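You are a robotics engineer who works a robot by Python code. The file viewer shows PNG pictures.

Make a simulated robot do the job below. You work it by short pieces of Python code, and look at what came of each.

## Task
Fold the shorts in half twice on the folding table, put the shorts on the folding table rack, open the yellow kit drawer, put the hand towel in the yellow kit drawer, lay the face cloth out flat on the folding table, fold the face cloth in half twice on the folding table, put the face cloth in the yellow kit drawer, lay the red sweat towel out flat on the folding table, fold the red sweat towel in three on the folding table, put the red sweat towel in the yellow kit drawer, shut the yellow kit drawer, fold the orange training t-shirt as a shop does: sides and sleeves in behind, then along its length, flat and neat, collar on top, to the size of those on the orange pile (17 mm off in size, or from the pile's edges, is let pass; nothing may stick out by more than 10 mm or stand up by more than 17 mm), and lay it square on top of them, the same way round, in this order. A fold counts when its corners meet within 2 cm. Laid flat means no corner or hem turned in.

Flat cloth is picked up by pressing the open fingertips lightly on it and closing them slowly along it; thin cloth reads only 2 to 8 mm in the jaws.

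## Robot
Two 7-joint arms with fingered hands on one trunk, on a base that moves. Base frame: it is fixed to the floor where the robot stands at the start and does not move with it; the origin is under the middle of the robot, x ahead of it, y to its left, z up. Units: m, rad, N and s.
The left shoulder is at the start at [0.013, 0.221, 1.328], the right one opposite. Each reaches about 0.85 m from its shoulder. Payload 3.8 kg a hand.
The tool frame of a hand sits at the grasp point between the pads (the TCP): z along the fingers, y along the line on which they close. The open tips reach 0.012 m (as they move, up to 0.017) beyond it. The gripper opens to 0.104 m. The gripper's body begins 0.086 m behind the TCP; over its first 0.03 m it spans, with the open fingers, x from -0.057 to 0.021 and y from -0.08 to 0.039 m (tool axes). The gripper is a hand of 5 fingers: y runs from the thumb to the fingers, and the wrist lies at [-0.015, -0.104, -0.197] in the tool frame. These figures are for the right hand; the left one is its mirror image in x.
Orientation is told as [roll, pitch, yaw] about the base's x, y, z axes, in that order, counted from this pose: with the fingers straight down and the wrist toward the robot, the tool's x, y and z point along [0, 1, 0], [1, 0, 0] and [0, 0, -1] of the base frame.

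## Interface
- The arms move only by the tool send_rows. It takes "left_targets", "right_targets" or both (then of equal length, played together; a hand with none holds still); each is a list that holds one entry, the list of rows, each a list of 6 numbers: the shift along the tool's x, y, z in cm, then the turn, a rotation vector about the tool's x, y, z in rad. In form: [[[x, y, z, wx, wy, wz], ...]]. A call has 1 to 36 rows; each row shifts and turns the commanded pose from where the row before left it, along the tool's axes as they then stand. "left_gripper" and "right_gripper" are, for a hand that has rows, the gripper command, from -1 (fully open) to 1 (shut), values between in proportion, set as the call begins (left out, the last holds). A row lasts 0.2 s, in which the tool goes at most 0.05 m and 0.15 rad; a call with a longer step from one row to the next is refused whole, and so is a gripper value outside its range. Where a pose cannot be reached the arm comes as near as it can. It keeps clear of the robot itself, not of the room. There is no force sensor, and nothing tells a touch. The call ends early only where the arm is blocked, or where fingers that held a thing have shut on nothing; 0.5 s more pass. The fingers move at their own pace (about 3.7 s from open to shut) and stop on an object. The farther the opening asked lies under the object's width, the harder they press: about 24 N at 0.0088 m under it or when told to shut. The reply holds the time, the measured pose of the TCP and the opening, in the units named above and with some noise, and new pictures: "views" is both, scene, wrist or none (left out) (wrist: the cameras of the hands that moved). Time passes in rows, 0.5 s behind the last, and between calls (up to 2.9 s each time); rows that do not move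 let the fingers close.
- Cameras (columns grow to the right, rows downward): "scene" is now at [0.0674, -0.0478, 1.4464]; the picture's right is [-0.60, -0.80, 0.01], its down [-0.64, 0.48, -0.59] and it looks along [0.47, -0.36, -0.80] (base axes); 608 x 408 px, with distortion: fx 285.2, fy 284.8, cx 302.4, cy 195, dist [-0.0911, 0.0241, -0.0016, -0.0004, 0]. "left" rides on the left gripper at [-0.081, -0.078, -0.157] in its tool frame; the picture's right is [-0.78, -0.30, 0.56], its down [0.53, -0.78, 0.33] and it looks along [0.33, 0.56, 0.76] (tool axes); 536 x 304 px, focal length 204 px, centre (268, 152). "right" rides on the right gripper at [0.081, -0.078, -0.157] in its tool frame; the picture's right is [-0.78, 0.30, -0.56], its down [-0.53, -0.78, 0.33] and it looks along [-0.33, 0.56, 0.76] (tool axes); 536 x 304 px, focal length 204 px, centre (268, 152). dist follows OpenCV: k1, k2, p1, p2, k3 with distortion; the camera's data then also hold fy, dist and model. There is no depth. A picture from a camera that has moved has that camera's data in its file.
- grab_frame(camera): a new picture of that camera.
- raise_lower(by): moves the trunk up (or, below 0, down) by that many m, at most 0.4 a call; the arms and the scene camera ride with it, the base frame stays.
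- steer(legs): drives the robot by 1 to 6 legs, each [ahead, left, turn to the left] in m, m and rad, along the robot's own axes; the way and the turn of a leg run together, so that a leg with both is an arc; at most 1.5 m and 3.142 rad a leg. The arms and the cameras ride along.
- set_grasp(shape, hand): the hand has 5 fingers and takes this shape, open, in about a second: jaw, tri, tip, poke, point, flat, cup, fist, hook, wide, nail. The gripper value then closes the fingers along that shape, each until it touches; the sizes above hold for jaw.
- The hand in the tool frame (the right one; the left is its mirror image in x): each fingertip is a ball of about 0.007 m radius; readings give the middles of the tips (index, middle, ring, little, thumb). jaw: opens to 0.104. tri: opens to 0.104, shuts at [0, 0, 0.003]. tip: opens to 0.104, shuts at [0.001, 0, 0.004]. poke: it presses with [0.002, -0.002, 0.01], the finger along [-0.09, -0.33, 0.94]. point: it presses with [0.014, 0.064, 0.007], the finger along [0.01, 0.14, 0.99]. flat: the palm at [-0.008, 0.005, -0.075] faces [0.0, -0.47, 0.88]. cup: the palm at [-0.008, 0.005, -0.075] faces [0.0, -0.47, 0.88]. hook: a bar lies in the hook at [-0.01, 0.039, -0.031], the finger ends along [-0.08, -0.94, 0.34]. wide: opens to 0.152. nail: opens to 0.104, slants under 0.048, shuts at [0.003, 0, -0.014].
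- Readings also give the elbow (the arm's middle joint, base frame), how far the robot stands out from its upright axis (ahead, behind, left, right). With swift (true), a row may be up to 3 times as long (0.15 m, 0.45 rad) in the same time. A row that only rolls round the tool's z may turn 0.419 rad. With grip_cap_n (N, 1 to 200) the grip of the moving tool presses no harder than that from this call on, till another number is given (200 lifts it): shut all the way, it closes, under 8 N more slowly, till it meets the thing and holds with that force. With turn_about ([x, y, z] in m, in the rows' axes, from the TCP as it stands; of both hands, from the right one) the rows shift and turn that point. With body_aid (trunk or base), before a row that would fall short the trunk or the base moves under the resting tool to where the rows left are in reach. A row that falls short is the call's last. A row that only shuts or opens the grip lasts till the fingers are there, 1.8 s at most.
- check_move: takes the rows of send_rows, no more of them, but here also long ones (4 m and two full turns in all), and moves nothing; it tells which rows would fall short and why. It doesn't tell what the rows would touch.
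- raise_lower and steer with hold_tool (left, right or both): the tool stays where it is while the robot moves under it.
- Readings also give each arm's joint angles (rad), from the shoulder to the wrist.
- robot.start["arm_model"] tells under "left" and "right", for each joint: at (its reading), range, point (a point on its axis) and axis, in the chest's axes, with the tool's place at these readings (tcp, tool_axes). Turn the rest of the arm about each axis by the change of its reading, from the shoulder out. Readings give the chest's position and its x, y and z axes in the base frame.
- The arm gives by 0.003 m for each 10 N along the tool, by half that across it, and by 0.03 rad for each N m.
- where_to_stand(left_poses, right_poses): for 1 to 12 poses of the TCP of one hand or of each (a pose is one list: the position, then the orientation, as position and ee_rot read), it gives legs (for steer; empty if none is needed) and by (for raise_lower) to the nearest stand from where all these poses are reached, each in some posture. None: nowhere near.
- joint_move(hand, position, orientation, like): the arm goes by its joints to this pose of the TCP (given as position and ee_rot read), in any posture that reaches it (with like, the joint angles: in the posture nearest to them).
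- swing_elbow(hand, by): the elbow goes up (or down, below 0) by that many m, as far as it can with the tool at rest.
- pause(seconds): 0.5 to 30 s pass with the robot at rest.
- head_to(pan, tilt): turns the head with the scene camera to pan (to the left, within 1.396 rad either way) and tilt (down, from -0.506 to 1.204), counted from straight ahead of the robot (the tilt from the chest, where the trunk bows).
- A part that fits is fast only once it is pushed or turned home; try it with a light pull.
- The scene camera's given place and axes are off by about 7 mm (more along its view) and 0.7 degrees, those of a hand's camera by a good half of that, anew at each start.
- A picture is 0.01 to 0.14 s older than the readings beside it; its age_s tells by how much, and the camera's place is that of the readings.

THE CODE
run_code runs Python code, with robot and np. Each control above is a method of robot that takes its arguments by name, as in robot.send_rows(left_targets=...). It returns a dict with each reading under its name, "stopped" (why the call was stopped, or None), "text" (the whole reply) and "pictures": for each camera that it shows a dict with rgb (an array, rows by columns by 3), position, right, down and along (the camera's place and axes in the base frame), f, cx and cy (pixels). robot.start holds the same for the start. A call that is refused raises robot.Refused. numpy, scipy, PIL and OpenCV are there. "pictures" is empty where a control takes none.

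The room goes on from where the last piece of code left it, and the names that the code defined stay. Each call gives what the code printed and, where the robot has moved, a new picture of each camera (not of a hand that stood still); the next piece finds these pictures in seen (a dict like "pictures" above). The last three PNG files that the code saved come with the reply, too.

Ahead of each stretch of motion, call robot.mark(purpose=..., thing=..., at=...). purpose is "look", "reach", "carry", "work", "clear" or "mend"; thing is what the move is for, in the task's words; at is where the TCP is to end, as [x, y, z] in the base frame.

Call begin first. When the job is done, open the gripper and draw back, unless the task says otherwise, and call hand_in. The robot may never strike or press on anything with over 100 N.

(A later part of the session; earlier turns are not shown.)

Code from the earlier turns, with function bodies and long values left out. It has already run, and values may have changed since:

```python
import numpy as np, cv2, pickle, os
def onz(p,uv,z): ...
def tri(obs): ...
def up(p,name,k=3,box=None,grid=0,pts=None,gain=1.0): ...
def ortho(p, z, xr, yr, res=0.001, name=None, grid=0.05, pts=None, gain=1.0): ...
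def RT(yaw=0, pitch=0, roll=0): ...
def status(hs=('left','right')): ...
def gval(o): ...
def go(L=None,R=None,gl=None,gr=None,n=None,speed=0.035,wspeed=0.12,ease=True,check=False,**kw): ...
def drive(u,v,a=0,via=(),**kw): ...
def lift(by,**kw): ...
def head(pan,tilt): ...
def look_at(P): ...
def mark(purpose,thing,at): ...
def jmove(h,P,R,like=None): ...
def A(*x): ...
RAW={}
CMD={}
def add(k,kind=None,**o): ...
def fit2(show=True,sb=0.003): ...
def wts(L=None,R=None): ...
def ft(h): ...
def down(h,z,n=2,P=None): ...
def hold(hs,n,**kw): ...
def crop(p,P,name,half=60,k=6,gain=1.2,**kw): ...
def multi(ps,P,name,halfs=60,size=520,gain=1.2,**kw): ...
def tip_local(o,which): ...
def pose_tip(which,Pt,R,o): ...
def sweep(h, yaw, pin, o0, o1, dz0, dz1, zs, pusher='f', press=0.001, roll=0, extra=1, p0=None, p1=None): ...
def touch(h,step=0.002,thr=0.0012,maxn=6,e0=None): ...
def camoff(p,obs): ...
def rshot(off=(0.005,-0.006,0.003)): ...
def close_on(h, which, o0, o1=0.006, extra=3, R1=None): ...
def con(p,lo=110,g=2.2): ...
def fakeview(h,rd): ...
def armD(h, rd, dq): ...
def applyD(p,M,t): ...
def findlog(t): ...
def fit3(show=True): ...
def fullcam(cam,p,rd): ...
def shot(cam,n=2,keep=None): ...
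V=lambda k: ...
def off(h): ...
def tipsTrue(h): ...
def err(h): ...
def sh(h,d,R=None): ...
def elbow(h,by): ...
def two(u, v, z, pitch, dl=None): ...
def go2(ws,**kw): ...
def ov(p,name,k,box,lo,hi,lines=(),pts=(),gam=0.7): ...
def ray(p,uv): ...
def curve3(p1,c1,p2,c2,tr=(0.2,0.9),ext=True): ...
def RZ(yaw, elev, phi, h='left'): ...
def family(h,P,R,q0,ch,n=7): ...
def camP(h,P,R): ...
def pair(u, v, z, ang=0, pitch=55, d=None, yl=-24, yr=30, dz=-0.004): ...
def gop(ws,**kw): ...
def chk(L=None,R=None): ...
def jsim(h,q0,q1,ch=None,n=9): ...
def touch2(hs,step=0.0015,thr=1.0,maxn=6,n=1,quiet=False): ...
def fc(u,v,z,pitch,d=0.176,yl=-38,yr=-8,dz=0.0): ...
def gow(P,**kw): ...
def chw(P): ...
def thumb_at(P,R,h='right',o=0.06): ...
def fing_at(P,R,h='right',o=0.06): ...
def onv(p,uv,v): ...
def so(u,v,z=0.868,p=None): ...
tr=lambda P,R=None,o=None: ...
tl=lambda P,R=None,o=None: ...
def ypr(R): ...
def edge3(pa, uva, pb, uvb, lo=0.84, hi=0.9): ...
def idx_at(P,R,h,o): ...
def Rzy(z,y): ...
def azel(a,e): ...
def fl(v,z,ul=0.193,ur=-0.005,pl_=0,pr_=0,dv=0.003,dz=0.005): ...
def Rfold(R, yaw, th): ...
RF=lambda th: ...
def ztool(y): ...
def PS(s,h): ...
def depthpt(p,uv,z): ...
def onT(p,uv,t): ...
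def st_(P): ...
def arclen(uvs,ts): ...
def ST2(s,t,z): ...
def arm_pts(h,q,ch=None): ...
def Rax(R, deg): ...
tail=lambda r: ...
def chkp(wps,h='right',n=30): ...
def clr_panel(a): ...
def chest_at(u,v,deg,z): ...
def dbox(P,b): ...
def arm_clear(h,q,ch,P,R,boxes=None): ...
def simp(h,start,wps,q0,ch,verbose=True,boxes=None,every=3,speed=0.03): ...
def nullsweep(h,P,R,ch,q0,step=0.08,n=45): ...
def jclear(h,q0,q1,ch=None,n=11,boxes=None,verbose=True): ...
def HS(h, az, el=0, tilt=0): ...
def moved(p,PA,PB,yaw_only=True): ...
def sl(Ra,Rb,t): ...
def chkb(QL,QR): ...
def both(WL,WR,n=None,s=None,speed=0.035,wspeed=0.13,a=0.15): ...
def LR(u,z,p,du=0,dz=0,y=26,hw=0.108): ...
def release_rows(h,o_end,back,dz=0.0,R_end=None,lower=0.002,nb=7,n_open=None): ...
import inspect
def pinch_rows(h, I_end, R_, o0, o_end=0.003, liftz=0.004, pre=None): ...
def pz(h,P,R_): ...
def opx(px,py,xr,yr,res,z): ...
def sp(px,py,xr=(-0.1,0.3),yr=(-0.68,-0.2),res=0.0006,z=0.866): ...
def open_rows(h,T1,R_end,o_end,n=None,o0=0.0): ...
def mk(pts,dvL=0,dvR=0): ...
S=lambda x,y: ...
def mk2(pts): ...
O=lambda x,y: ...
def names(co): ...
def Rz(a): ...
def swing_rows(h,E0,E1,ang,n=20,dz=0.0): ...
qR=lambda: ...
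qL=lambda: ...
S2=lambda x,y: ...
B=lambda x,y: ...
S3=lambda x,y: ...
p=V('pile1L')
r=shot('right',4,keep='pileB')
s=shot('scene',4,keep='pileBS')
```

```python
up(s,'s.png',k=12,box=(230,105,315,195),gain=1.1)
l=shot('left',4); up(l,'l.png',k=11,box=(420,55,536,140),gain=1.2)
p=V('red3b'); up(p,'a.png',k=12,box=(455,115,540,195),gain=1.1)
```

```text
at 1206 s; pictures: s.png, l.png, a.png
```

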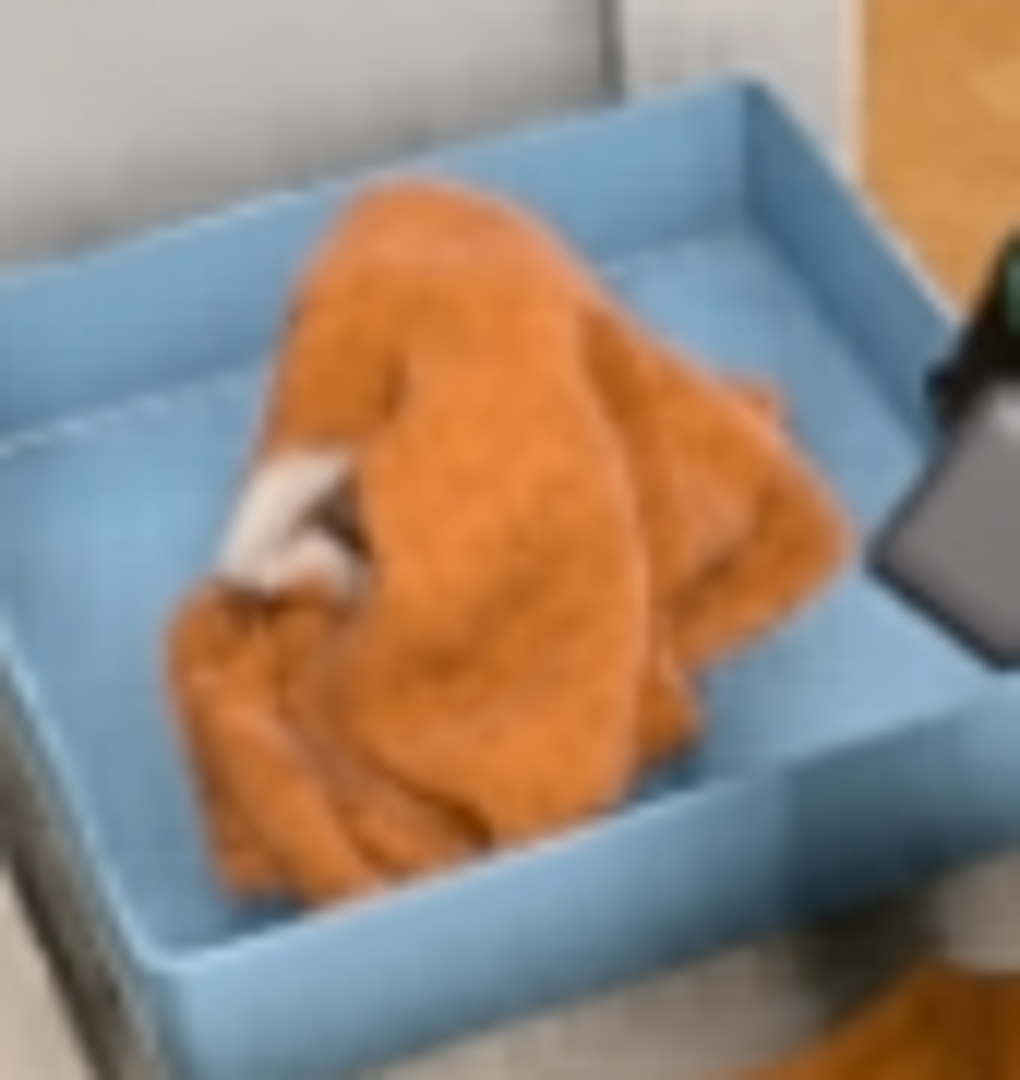

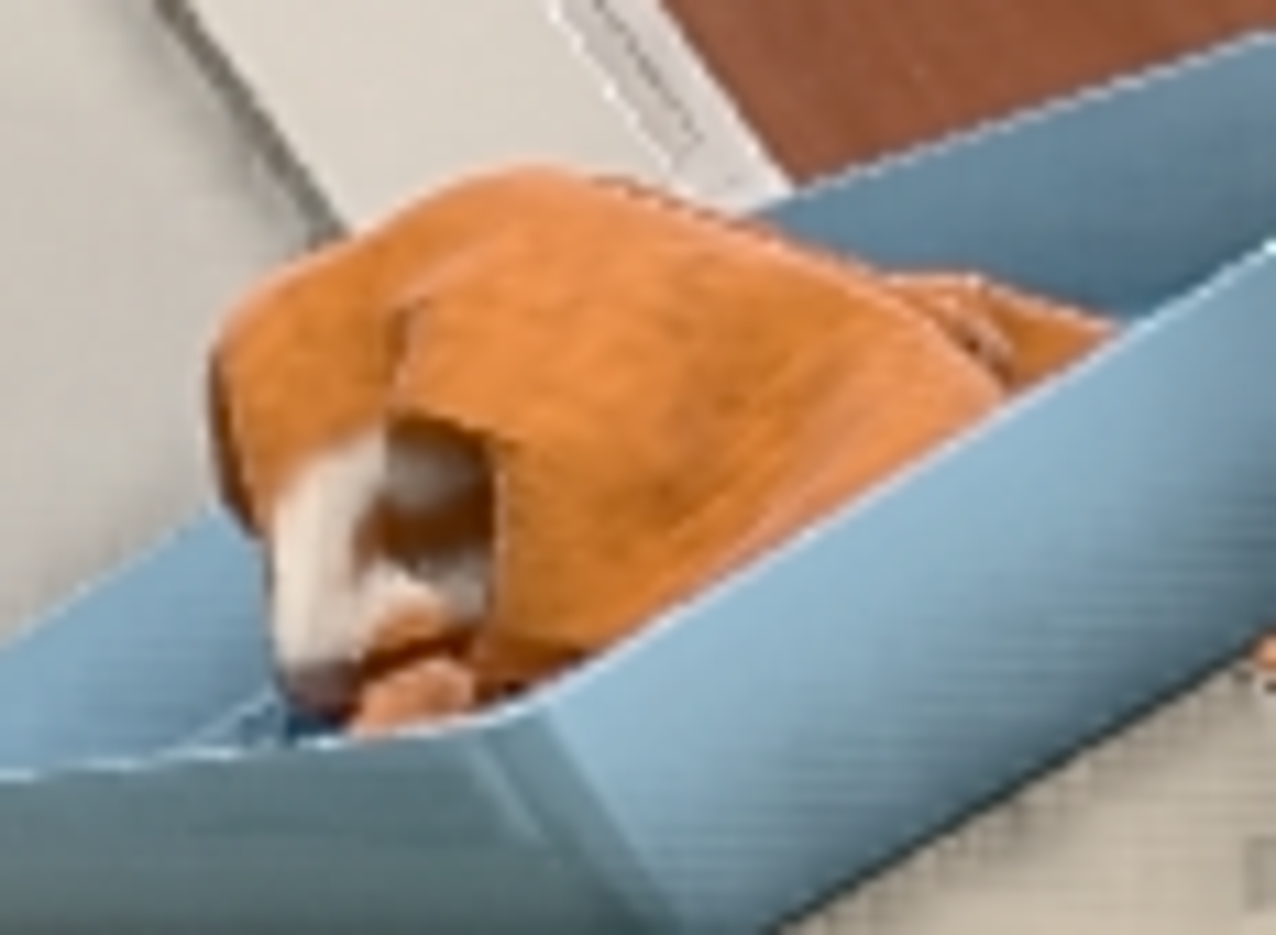

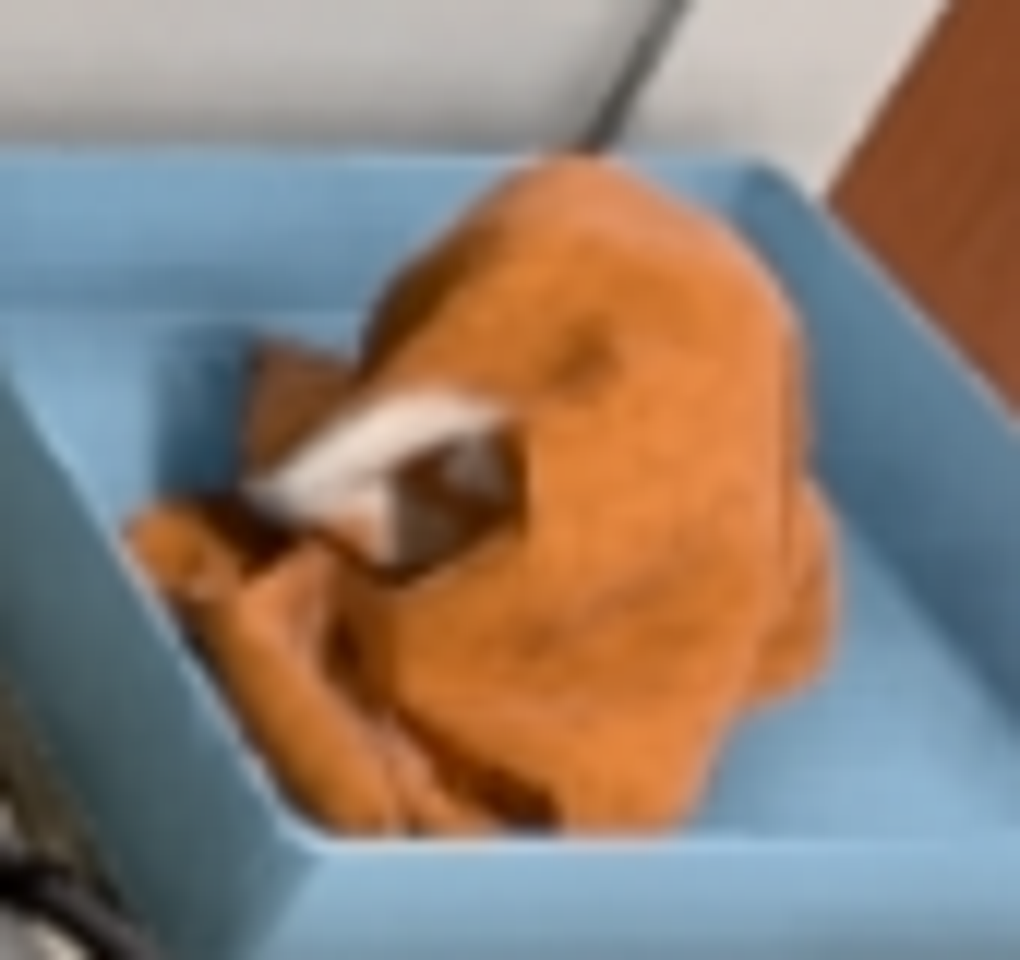

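```python
Br=lambda x,y:(170+x/9,55+y/9); Bs=lambda x,y:(230+x/12,105+y/12); Bl=lambda x,y:(420+x/11,55+y/11)
print('dimple',tri([(r,Br(690,262)),(s,Bs(400,375)),(l,Bl(405,330))]))
print('left corner',tri([(r,Br(150,435)),(s,Bs(228,890))]))
print('right corner',tri([(r,Br(908,620)),(s,Bs(775,388))]))
print('bin rim NL',tri([(s,Bs(165,968)),(l,Bl(510,712)),(r,(328/2,187/2))]))
print('bin rim FR',tri([(s,Bs(745,78)),(r,(587/2,207/2))]))
print('bin rim FL',tri([(s,(440/2,262/2)),(r,(437/2,83/2))]))
W=[pz('right',(0.235,-1.075,1.035),RT(8,8))]
if chkp(W):
    mark('reach','orange training t-shirt',A(0.235,-1.075,1.035))
    go(R=W,n=10)
    status(['right'])
    r2=shot('right',4,keep='heap2'); up(r2,'r.png',k=5,box=(130,50,350,250),gain=1.1)
```

```text
dimple (array([ 0.3461, -1.0244,  0.9586]), [array([-0.3,  0.6]), array([-0. , -0.2]), array([-0.4, -0.1])])
left corner (array([ 0.2854, -0.9463,  0.8668]), [array([-0.1,  0.2]), array([-0.1, -0.1])])
right corner (array([ 0.4158, -1.1543,  0.859 ]), [array([ 0., -0.]), array([-0.,  0.])])
bin rim NL (array([ 0.2242, -0.9165,  0.916 ]), [array([-0.8, -0.8]), array([-0.5, -0.3]), array([-0.3,  2.3])])
bin rim FR (array([ 0.473 , -1.1727,  0.9249]), [array([ 0.2, -0.1]), array([-0.2, -0.1])])
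bin rim FL (array([ 0.4734, -0.9174,  0.9235]), [array([-0.1,  0.5]), array([ 0.5, -0.3])])
5 every row is in reach
t 1208.8 base [-0.3872 -0.8126  0.0085] chest [-0.4177 -0.8091  1.3592] trunk [-0.429, 0.028] out [0.69, 0.38, 0.39, 0.42]
  right [ 0.2327 -1.0746  1.0321] err [-0.4063  1.132  -0.4406] mm [-0.004  0.003 -0.002] open 0.0596 q [0.562, 0.496, -0.323, 1.417, 0.541, -1.052, 0.086] elb [-0.2131 -1.1604  1.1532]
at 1209 s; pictures: scene, right, r.png
```

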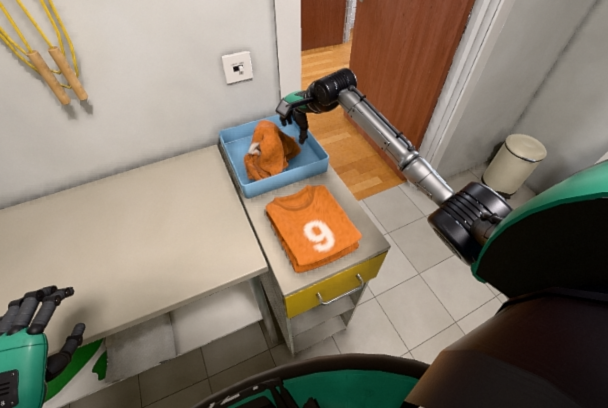

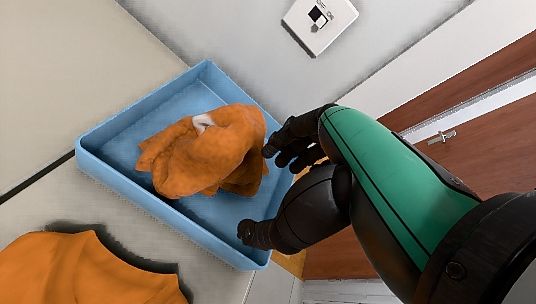

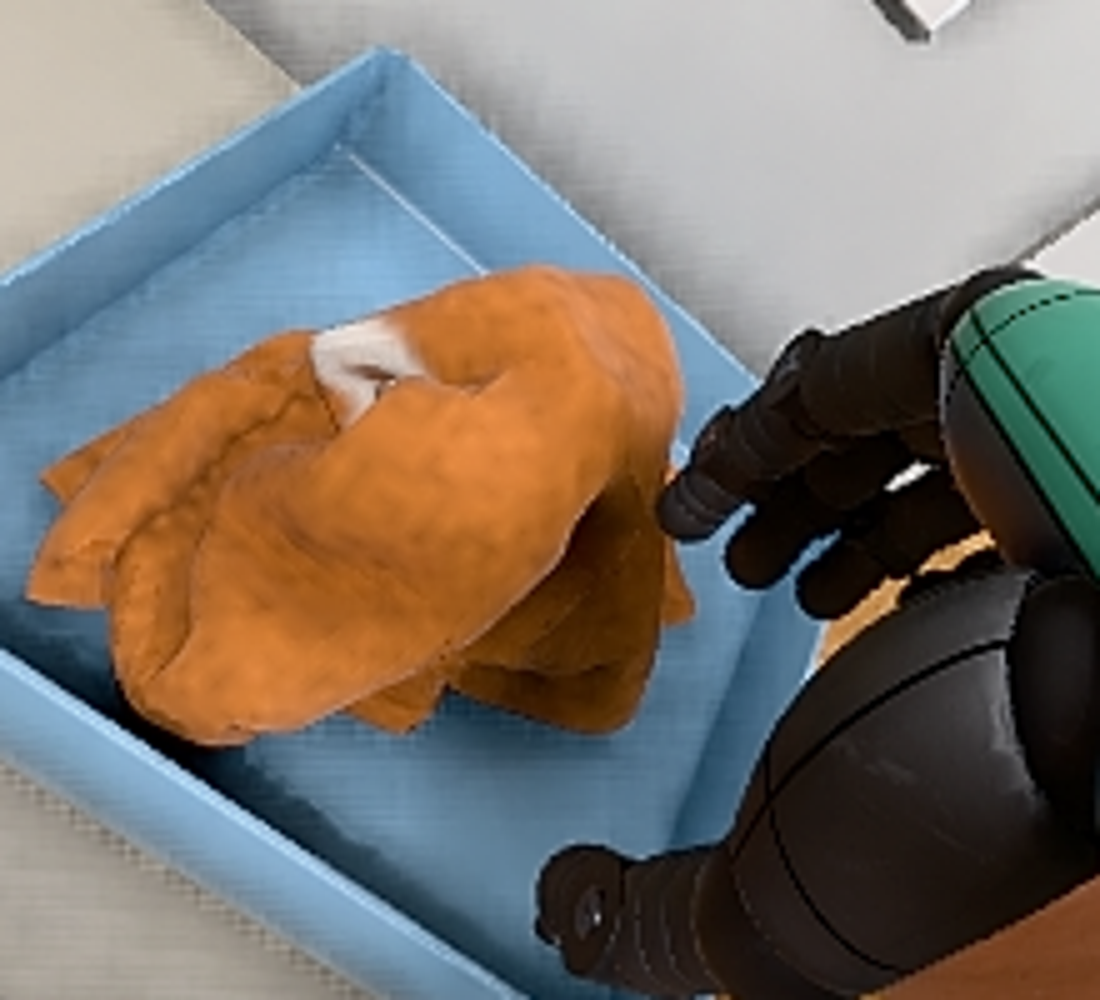

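```python
B2=lambda x,y:(130+x/5,50+y/5)
print('A',tri([(r,Br(150,435)),(r2,B2(38,478))]))
print('ridge far end',tri([(r,Br(400,268)),(r2,B2(290,333)),(s,Bs(205,590))]))
for z in (0.865,0.875,0.885): print(z,'B',onz(r2,B2(25,597),z),'ridge mid',onz(r2,B2(150,450),z+0.02),onz(r,Br(270,400),z+0.02),onz(s,Bs(255,720),z+0.02))
print('C',tri([(r,Br(605,735)),(r2,B2(405,730))]))
print('D',tri([(r,Br(835,752)),(r2,B2(612,735))]))
print('9 tip',tri([(r,Br(432,268)),(r2,B2(312,340))]))
print('peak',tri([(r,Br(715,135)),(r2,B2(540,268))]))
ortho(r2,0.89,(0.2,0.48),(-1.18,-0.90),0.0003,'o1.png',0.02)
ortho(r,0.89,(0.2,0.48),(-1.18,-0.90),0.0003,'o2.png',0.02)
```

```text
A (array([ 0.2767, -0.9467,  0.8773]), [array([-0.2, -0.3]), array([0.3, 0.5])])
ridge far end (array([ 0.3528, -0.9678,  0.9021]), [array([-0.3, -1.2]), array([0.7, 1.3]), array([0.1, 0.3])])
0.865 B [ 0.2529 -0.9649  0.865 ] ridge mid [ 0.3004 -0.9612  0.885 ] [ 0.3009 -0.9637  0.885 ] [ 0.321 -0.968  0.885]
0.875 B [ 0.2489 -0.9665  0.875 ] ridge mid [ 0.2945 -0.963   0.895 ] [ 0.2906 -0.9644  0.895 ] [ 0.3105 -0.966   0.895 ]
0.885 B [ 0.2449 -0.9681  0.885 ] ridge mid [ 0.2886 -0.9649  0.905 ] [ 0.2804 -0.9652  0.905 ] [ 0.3   -0.964  0.905]
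C (array([ 0.2809, -1.0734,  0.8755]), [array([-0.6, -0.4]), array([0.8, 0.7])])
D (array([ 0.3254, -1.1365,  0.876 ]), [array([-0.3, -0.1]), array([0.4, 0.2])])
9 tip (array([ 0.3516, -0.9744,  0.9079]), [array([-0.4, -0.8]), array([0.6, 1.1])])
peak (array([ 0.3702, -1.0118,  0.9772]), [array([-0.1, -0.2]), array([0.2, 0.3])])
at 1209 s; pictures: o1.png, o2.png
```

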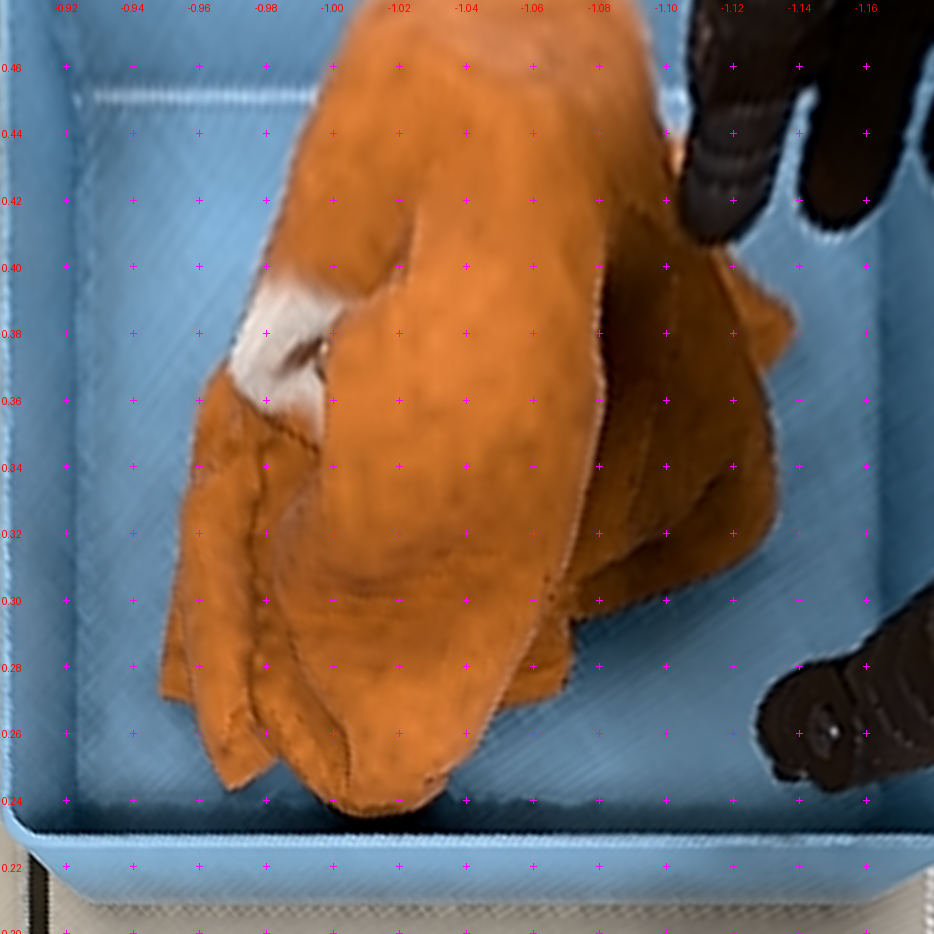

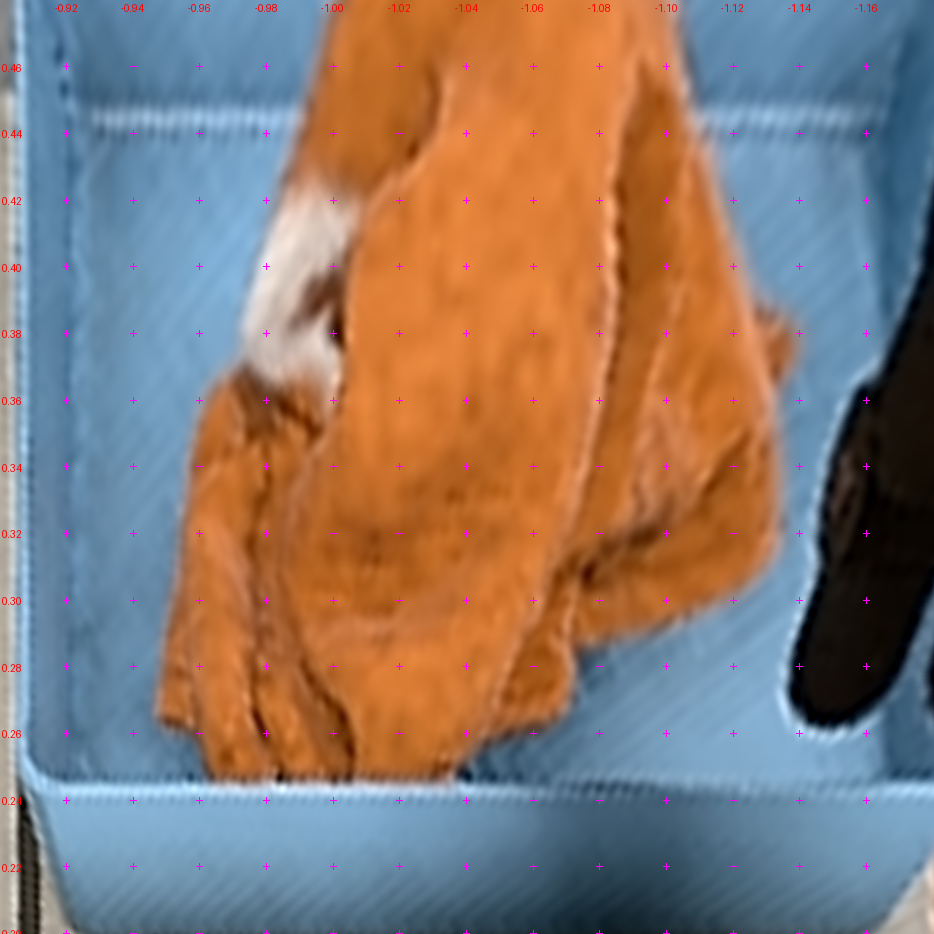

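```python
RG=RT(66,5); o5=0.032
G=A(0.263,-0.966,0.877)
ch=chest_at(-0.387,-0.8126,0,1.21)
W=[(A(0.255,-1.01,1.0),RT(40,6)),(G+A(0,0,0.05),RG),(G,RG)]
q2,w,e=simp('right',CMD['right'],W,qR(),ch,every=2); print(w,e)
if e<0.002:
    mark('reach','orange training t-shirt',G)
    lift(-0.15,hold_tool='both')
    W=[pz('right',(0.252,-1.015,1.005),RT(42,6)),pz('right',G+A(0,0,0.055),RG)]
    if chkp(W+[pz('right',G,RG)]):
        go(R=W,n=12,gr=gval(o5))
    status(['left','right']); print(tipsTrue('right'))
    r3=shot('right',4); s=shot('scene',2)
    up(r3,'r.png',k=4,box=(130,60,400,290),gain=1.2); up(s,'s.png',k=2)
```

```text
1 [ 0.243 -1.048  1.026] [ 0.88  0.52 -0.3   1.53  0.76 -1.39 -0.06] elb [-0.15 -1.17  1.05] (0.143, (0, 'cabtop')) 0.0
3 [ 0.252 -1.023  1.01 ] [ 0.93  0.47 -0.34  1.39  0.89 -1.36 -0.3 ] elb [-0.14 -1.16  1.05] (0.146, (0, 'cabtop')) 0.0
5 [ 0.258 -0.998  0.989] [ 0.99  0.41 -0.37  1.23  1.01 -1.37 -0.56] elb [-0.12 -1.14  1.06] (0.15, (0, 'cabtop')) 0.0
7 [ 0.262 -0.972  0.953] [ 1.05  0.33 -0.41  1.01  1.1  -1.37 -0.84] elb [-0.11 -1.12  1.07] (0.136, (4, 'cabtop')) 0.0
9 [ 0.263 -0.966  0.907] [ 1.08  0.27 -0.43  0.8   1.15 -1.34 -1.08] elb [-0.1  -1.1   1.07] (0.089, (4, 'cabtop')) 0.0
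10 [ 0.263 -0.966  0.877] [ 1.07  0.25 -0.43  0.72  1.15 -1.29 -1.15] elb [-0.1  -1.1   1.07] (0.06, (4, 'cabtop')) 0.0
(0.06, (4, 'cabtop'), 10) 0.0001
REPLY: ['left hand out of reach, approached as far as the arm can: row 1']
9 right hand would fall short: row 8, 9 (row 8: the arm is stretched; short by 0.017 m and 0.035 rad; the last pose is in reach with the trunk moved by -0.15 m; with body_aid the robot looks for a place from which the rows are in reach)
t 1210.3 base [-0.3872 -0.8126  0.0085] chest [-0.4129 -0.8091  1.3048] trunk [-0.375, 0.081] out [0.69, 0.38, 0.4, 0.43]
  left [-0.0464 -0.5695  1.057 ] err [0. 0. 0.] mm [0. 0. 0.] open 0.0498 q [-0.974, 0.379, 0.248, 2.484, -0.075, 0.112, 0.483] elb [-0.5841 -0.4744  1.1341]
  right [ 0.2329 -1.0756  1.0336] err [0. 0. 0.] mm [0. 0. 0.] open 0.0596 q [0.63, 0.527, -0.302, 1.515, 0.567, -1.185, 0.115] elb [-0.2013 -1.1687  1.1101]
[[ 0.2707 -1.0646  1.0386]
 [ 0.2736 -1.0812  1.0381]
 [ 0.2748 -1.0977  1.0423]
 [ 0.2775 -1.1138  1.0548]
 [ 0.1981 -1.0807  1.0287]]
at 1210 s; pictures: scene, r.png, s.png
```

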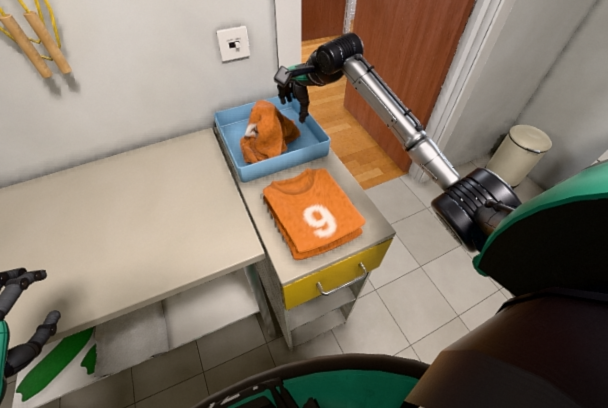

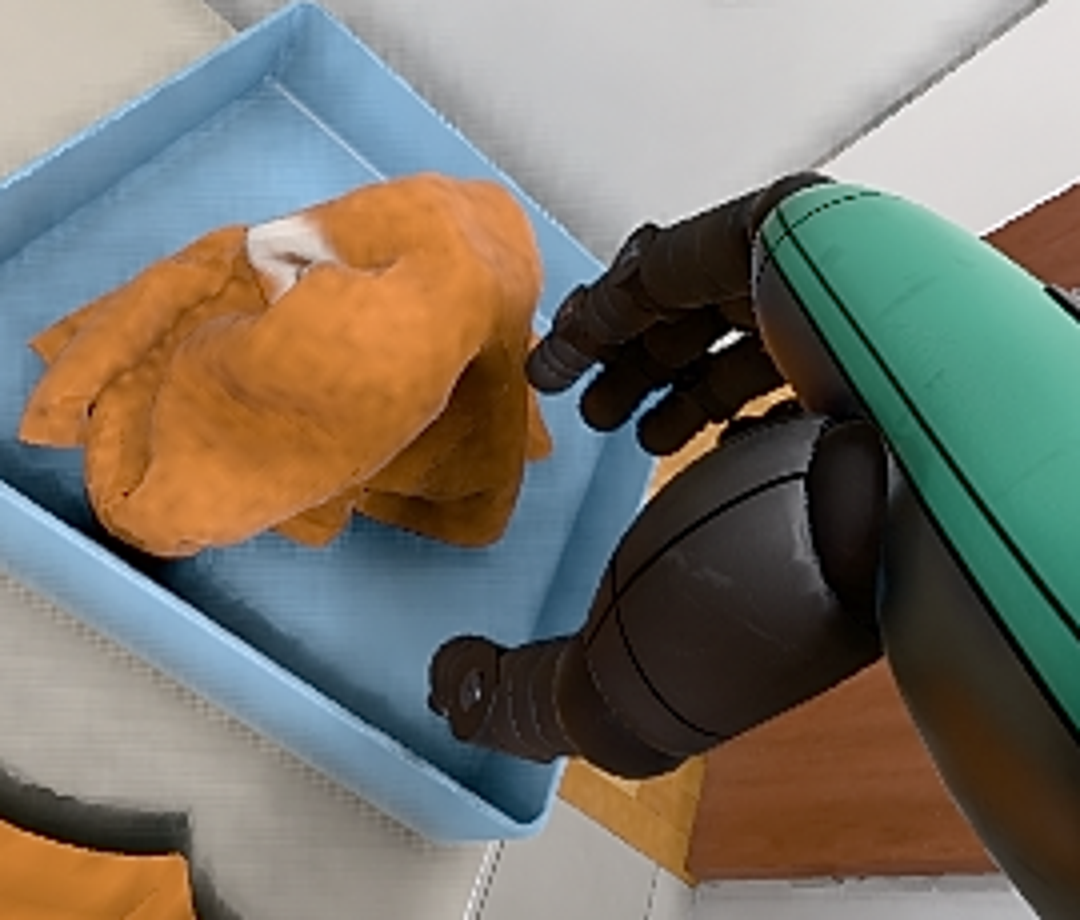

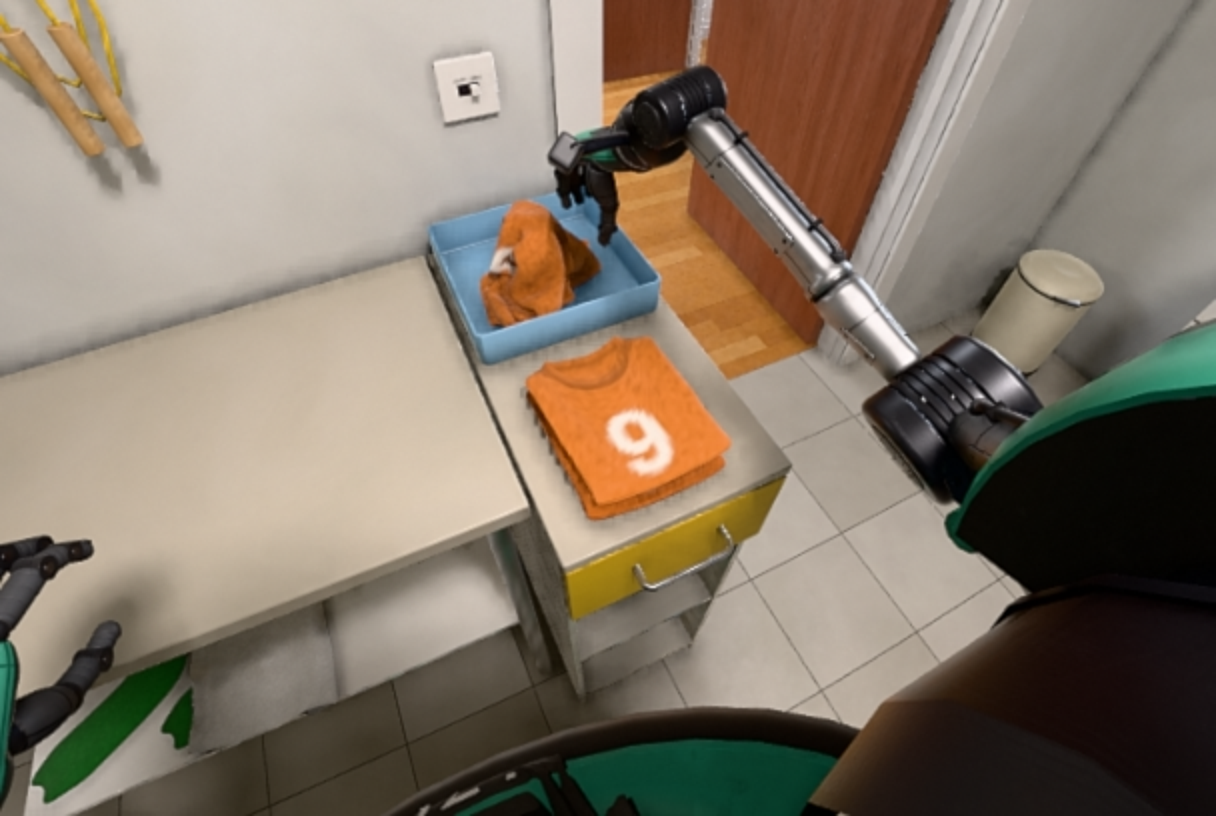

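```python
lift(-0.09,hold_tool='right')
W=[pz('right',(0.252,-1.015,1.005),RT(42,6)),pz('right',G+A(0,0,0.055),RG)]
if chkp(W+[pz('right',G,RG)]):
    go(R=W,n=12,gr=gval(o5))
status(['left','right']); print(tipsTrue('right'))
r3=shot('right',4); s=shot('scene',2)
up(r3,'r.png',k=4,box=(130,60,400,290),gain=1.2); up(s,'s.png',k=6,box=(190,40,370,200))
```

```text
9 every row is in reach
t 1215.0 base [-0.3872 -0.8126  0.0085] chest [-0.3955 -0.8091  1.2137] trunk [-0.285, 0.171] out [0.72, 0.38, 0.41, 0.36]
  left [-0.0459 -0.5697  0.9644] err [ 0.   0.  -0.9] mm [ 0.     0.002 -0.002] open 0.0498 q [-1.002, 0.384, 0.264, 2.512, 0.145, 0.162, 0.265] elb [-0.5798 -0.4719  1.059 ]
  right [ 0.262 -0.965  0.927] err [ 0.3905  0.9217 -1.3824] mm [ 0.005  0.003 -0.003] open 0.03 q [1.082, 0.288, -0.412, 0.829, 1.145, -1.375, -1.058] elb [-0.1014 -1.1005  1.0819]
[[ 0.2689 -0.9421  0.9287]
 [ 0.2839 -0.9498  0.9283]
 [ 0.2989 -0.9563  0.9324]
 [ 0.3134 -0.9611  0.9443]
 [ 0.2543 -0.9878  0.9265]]
at 1215 s; pictures: scene, right, left, r.png, s.png
```

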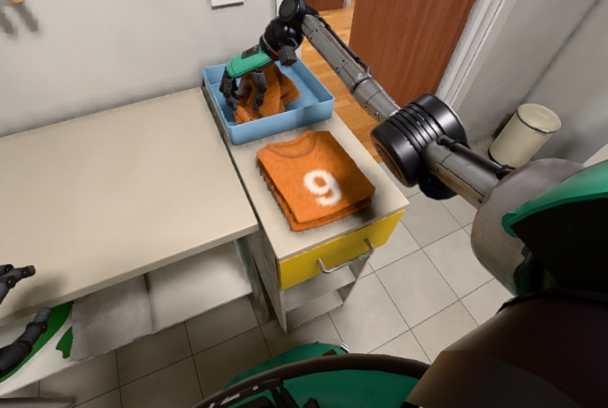

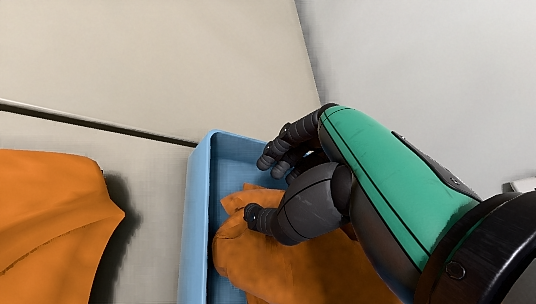

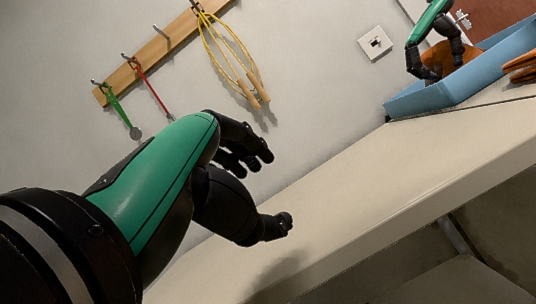

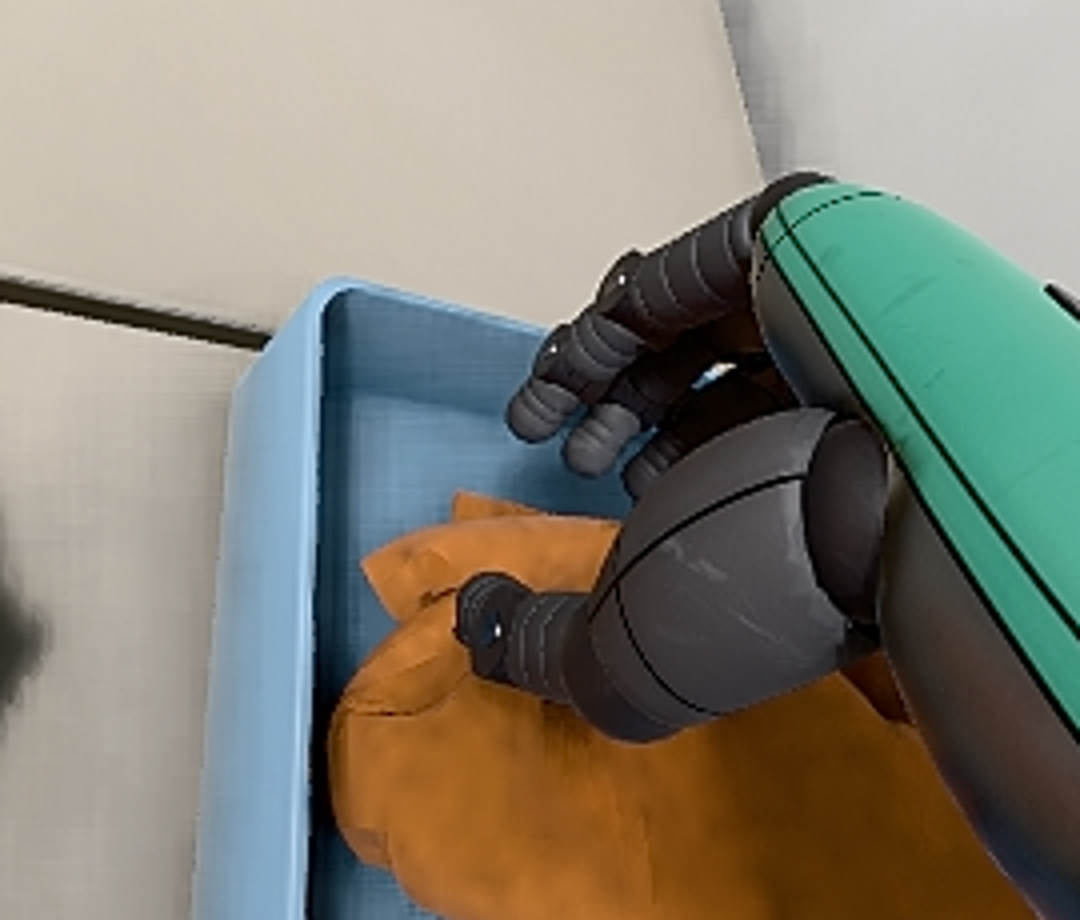

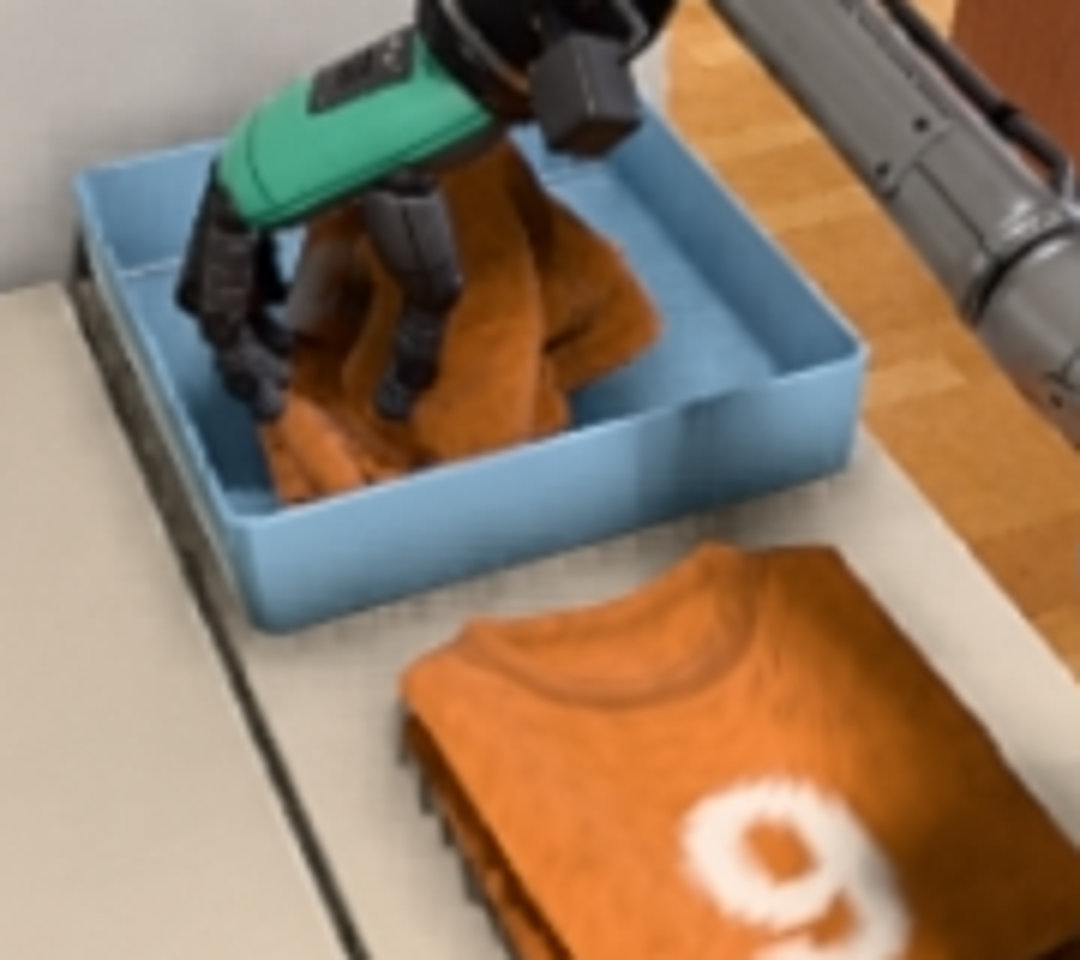

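```python
B3=lambda x,y:(130+x/4,60+y/4)
print('B',tri([(r2,B2(25,597)),(r3,B3(360,560))]))
print('A',tri([(r2,B2(38,478)),(r3,B3(455,490))]))
print('notch',tri([(r2,B2(105,607)),(r3,B3(400,622))]))
print('crevice',tri([(r2,B2(112,562)),(r3,B3(445,592))]))
ortho(r3,0.885,(0.22,0.34),(-1.03,-0.91),0.00015,'o1.png',0.01,gain=1.3)
```

```text
B (array([ 0.2473, -0.967 ,  0.8786]), [array([-0.1,  0. ]), array([0.1, 0.1])])
A (array([ 0.2746, -0.9467,  0.8815]), [array([-0.3,  0. ]), array([0.2, 0.2])])
notch (array([ 0.2528, -0.984 ,  0.8893]), [array([-0., -0.]), array([0., 0.])])
crevice (array([ 0.2592, -0.9786,  0.8998]), [array([ 0.3, -0. ]), array([-0.2, -0.2])])
at 1215 s; pictures: o1.png
```

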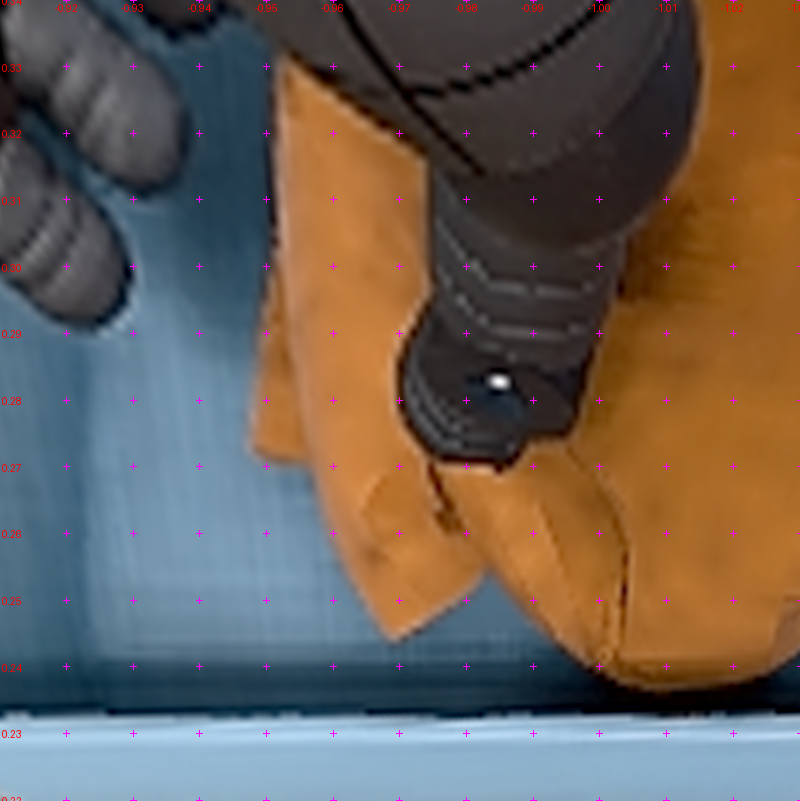

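```python
G=A(0.2585,-0.9655,0.879); RG=RT(70,4)
go(R=[pz('right',G+A(0,0,0.02),RG),pz('right',G,RG)],n=6,gr=gval(0.024))
print(err('right'),tipsTrue('right'))
hold(['right'],6,gr=1)
status(['right']); print(tipsTrue('right'))
mark('carry','orange training t-shirt',A(0.265,-0.96,0.97))
go(R=[pz('right',(0.266,-0.962,0.93),RG),pz('right',(0.275,-0.96,0.975),RT(62,6))],n=7)
r3=shot('right',4); s=shot('scene',2); l=shot('left',2)
up(r3,'r.png',k=4,box=(130,60,400,304),gain=1.2); up(s,'s.png',k=6,box=(190,20,370,200)); up(l,'l.png',k=7,box=(370,0,536,140))
```

```text
[ 0.   0.6 -1.1] [[ 0.2598 -0.9443  0.8756]
 [ 0.2757 -0.9504  0.8752]
 [ 0.2906 -0.9557  0.8799]
 [ 0.3067 -0.9598  0.8917]
 [ 0.2513 -0.9837  0.8734]]
t 1219.6 base [-0.3872 -0.8126  0.0085] chest [-0.3957 -0.8091  1.2137] trunk [-0.285, 0.171] out [0.71, 0.38, 0.41, 0.34]
  right [ 0.2565 -0.9638  0.8742] err [ 0.1915  0.4866 -1.093 ] mm [ 0.001 -0.006 -0.004] open 0.0 q [1.072, 0.246, -0.422, 0.684, 1.152, -1.326, -1.227] elb [-0.1004 -1.0885  1.077 ]
[[ 0.2531 -0.9603  0.8731]
 [ 0.2669 -0.964   0.8719]
 [ 0.2849 -0.9743  0.878 ]
 [ 0.2993 -0.9793  0.8896]
 [ 0.2555 -0.969   0.8735]]
at 1222 s; pictures: scene, right, r.png, s.png, l.png
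```

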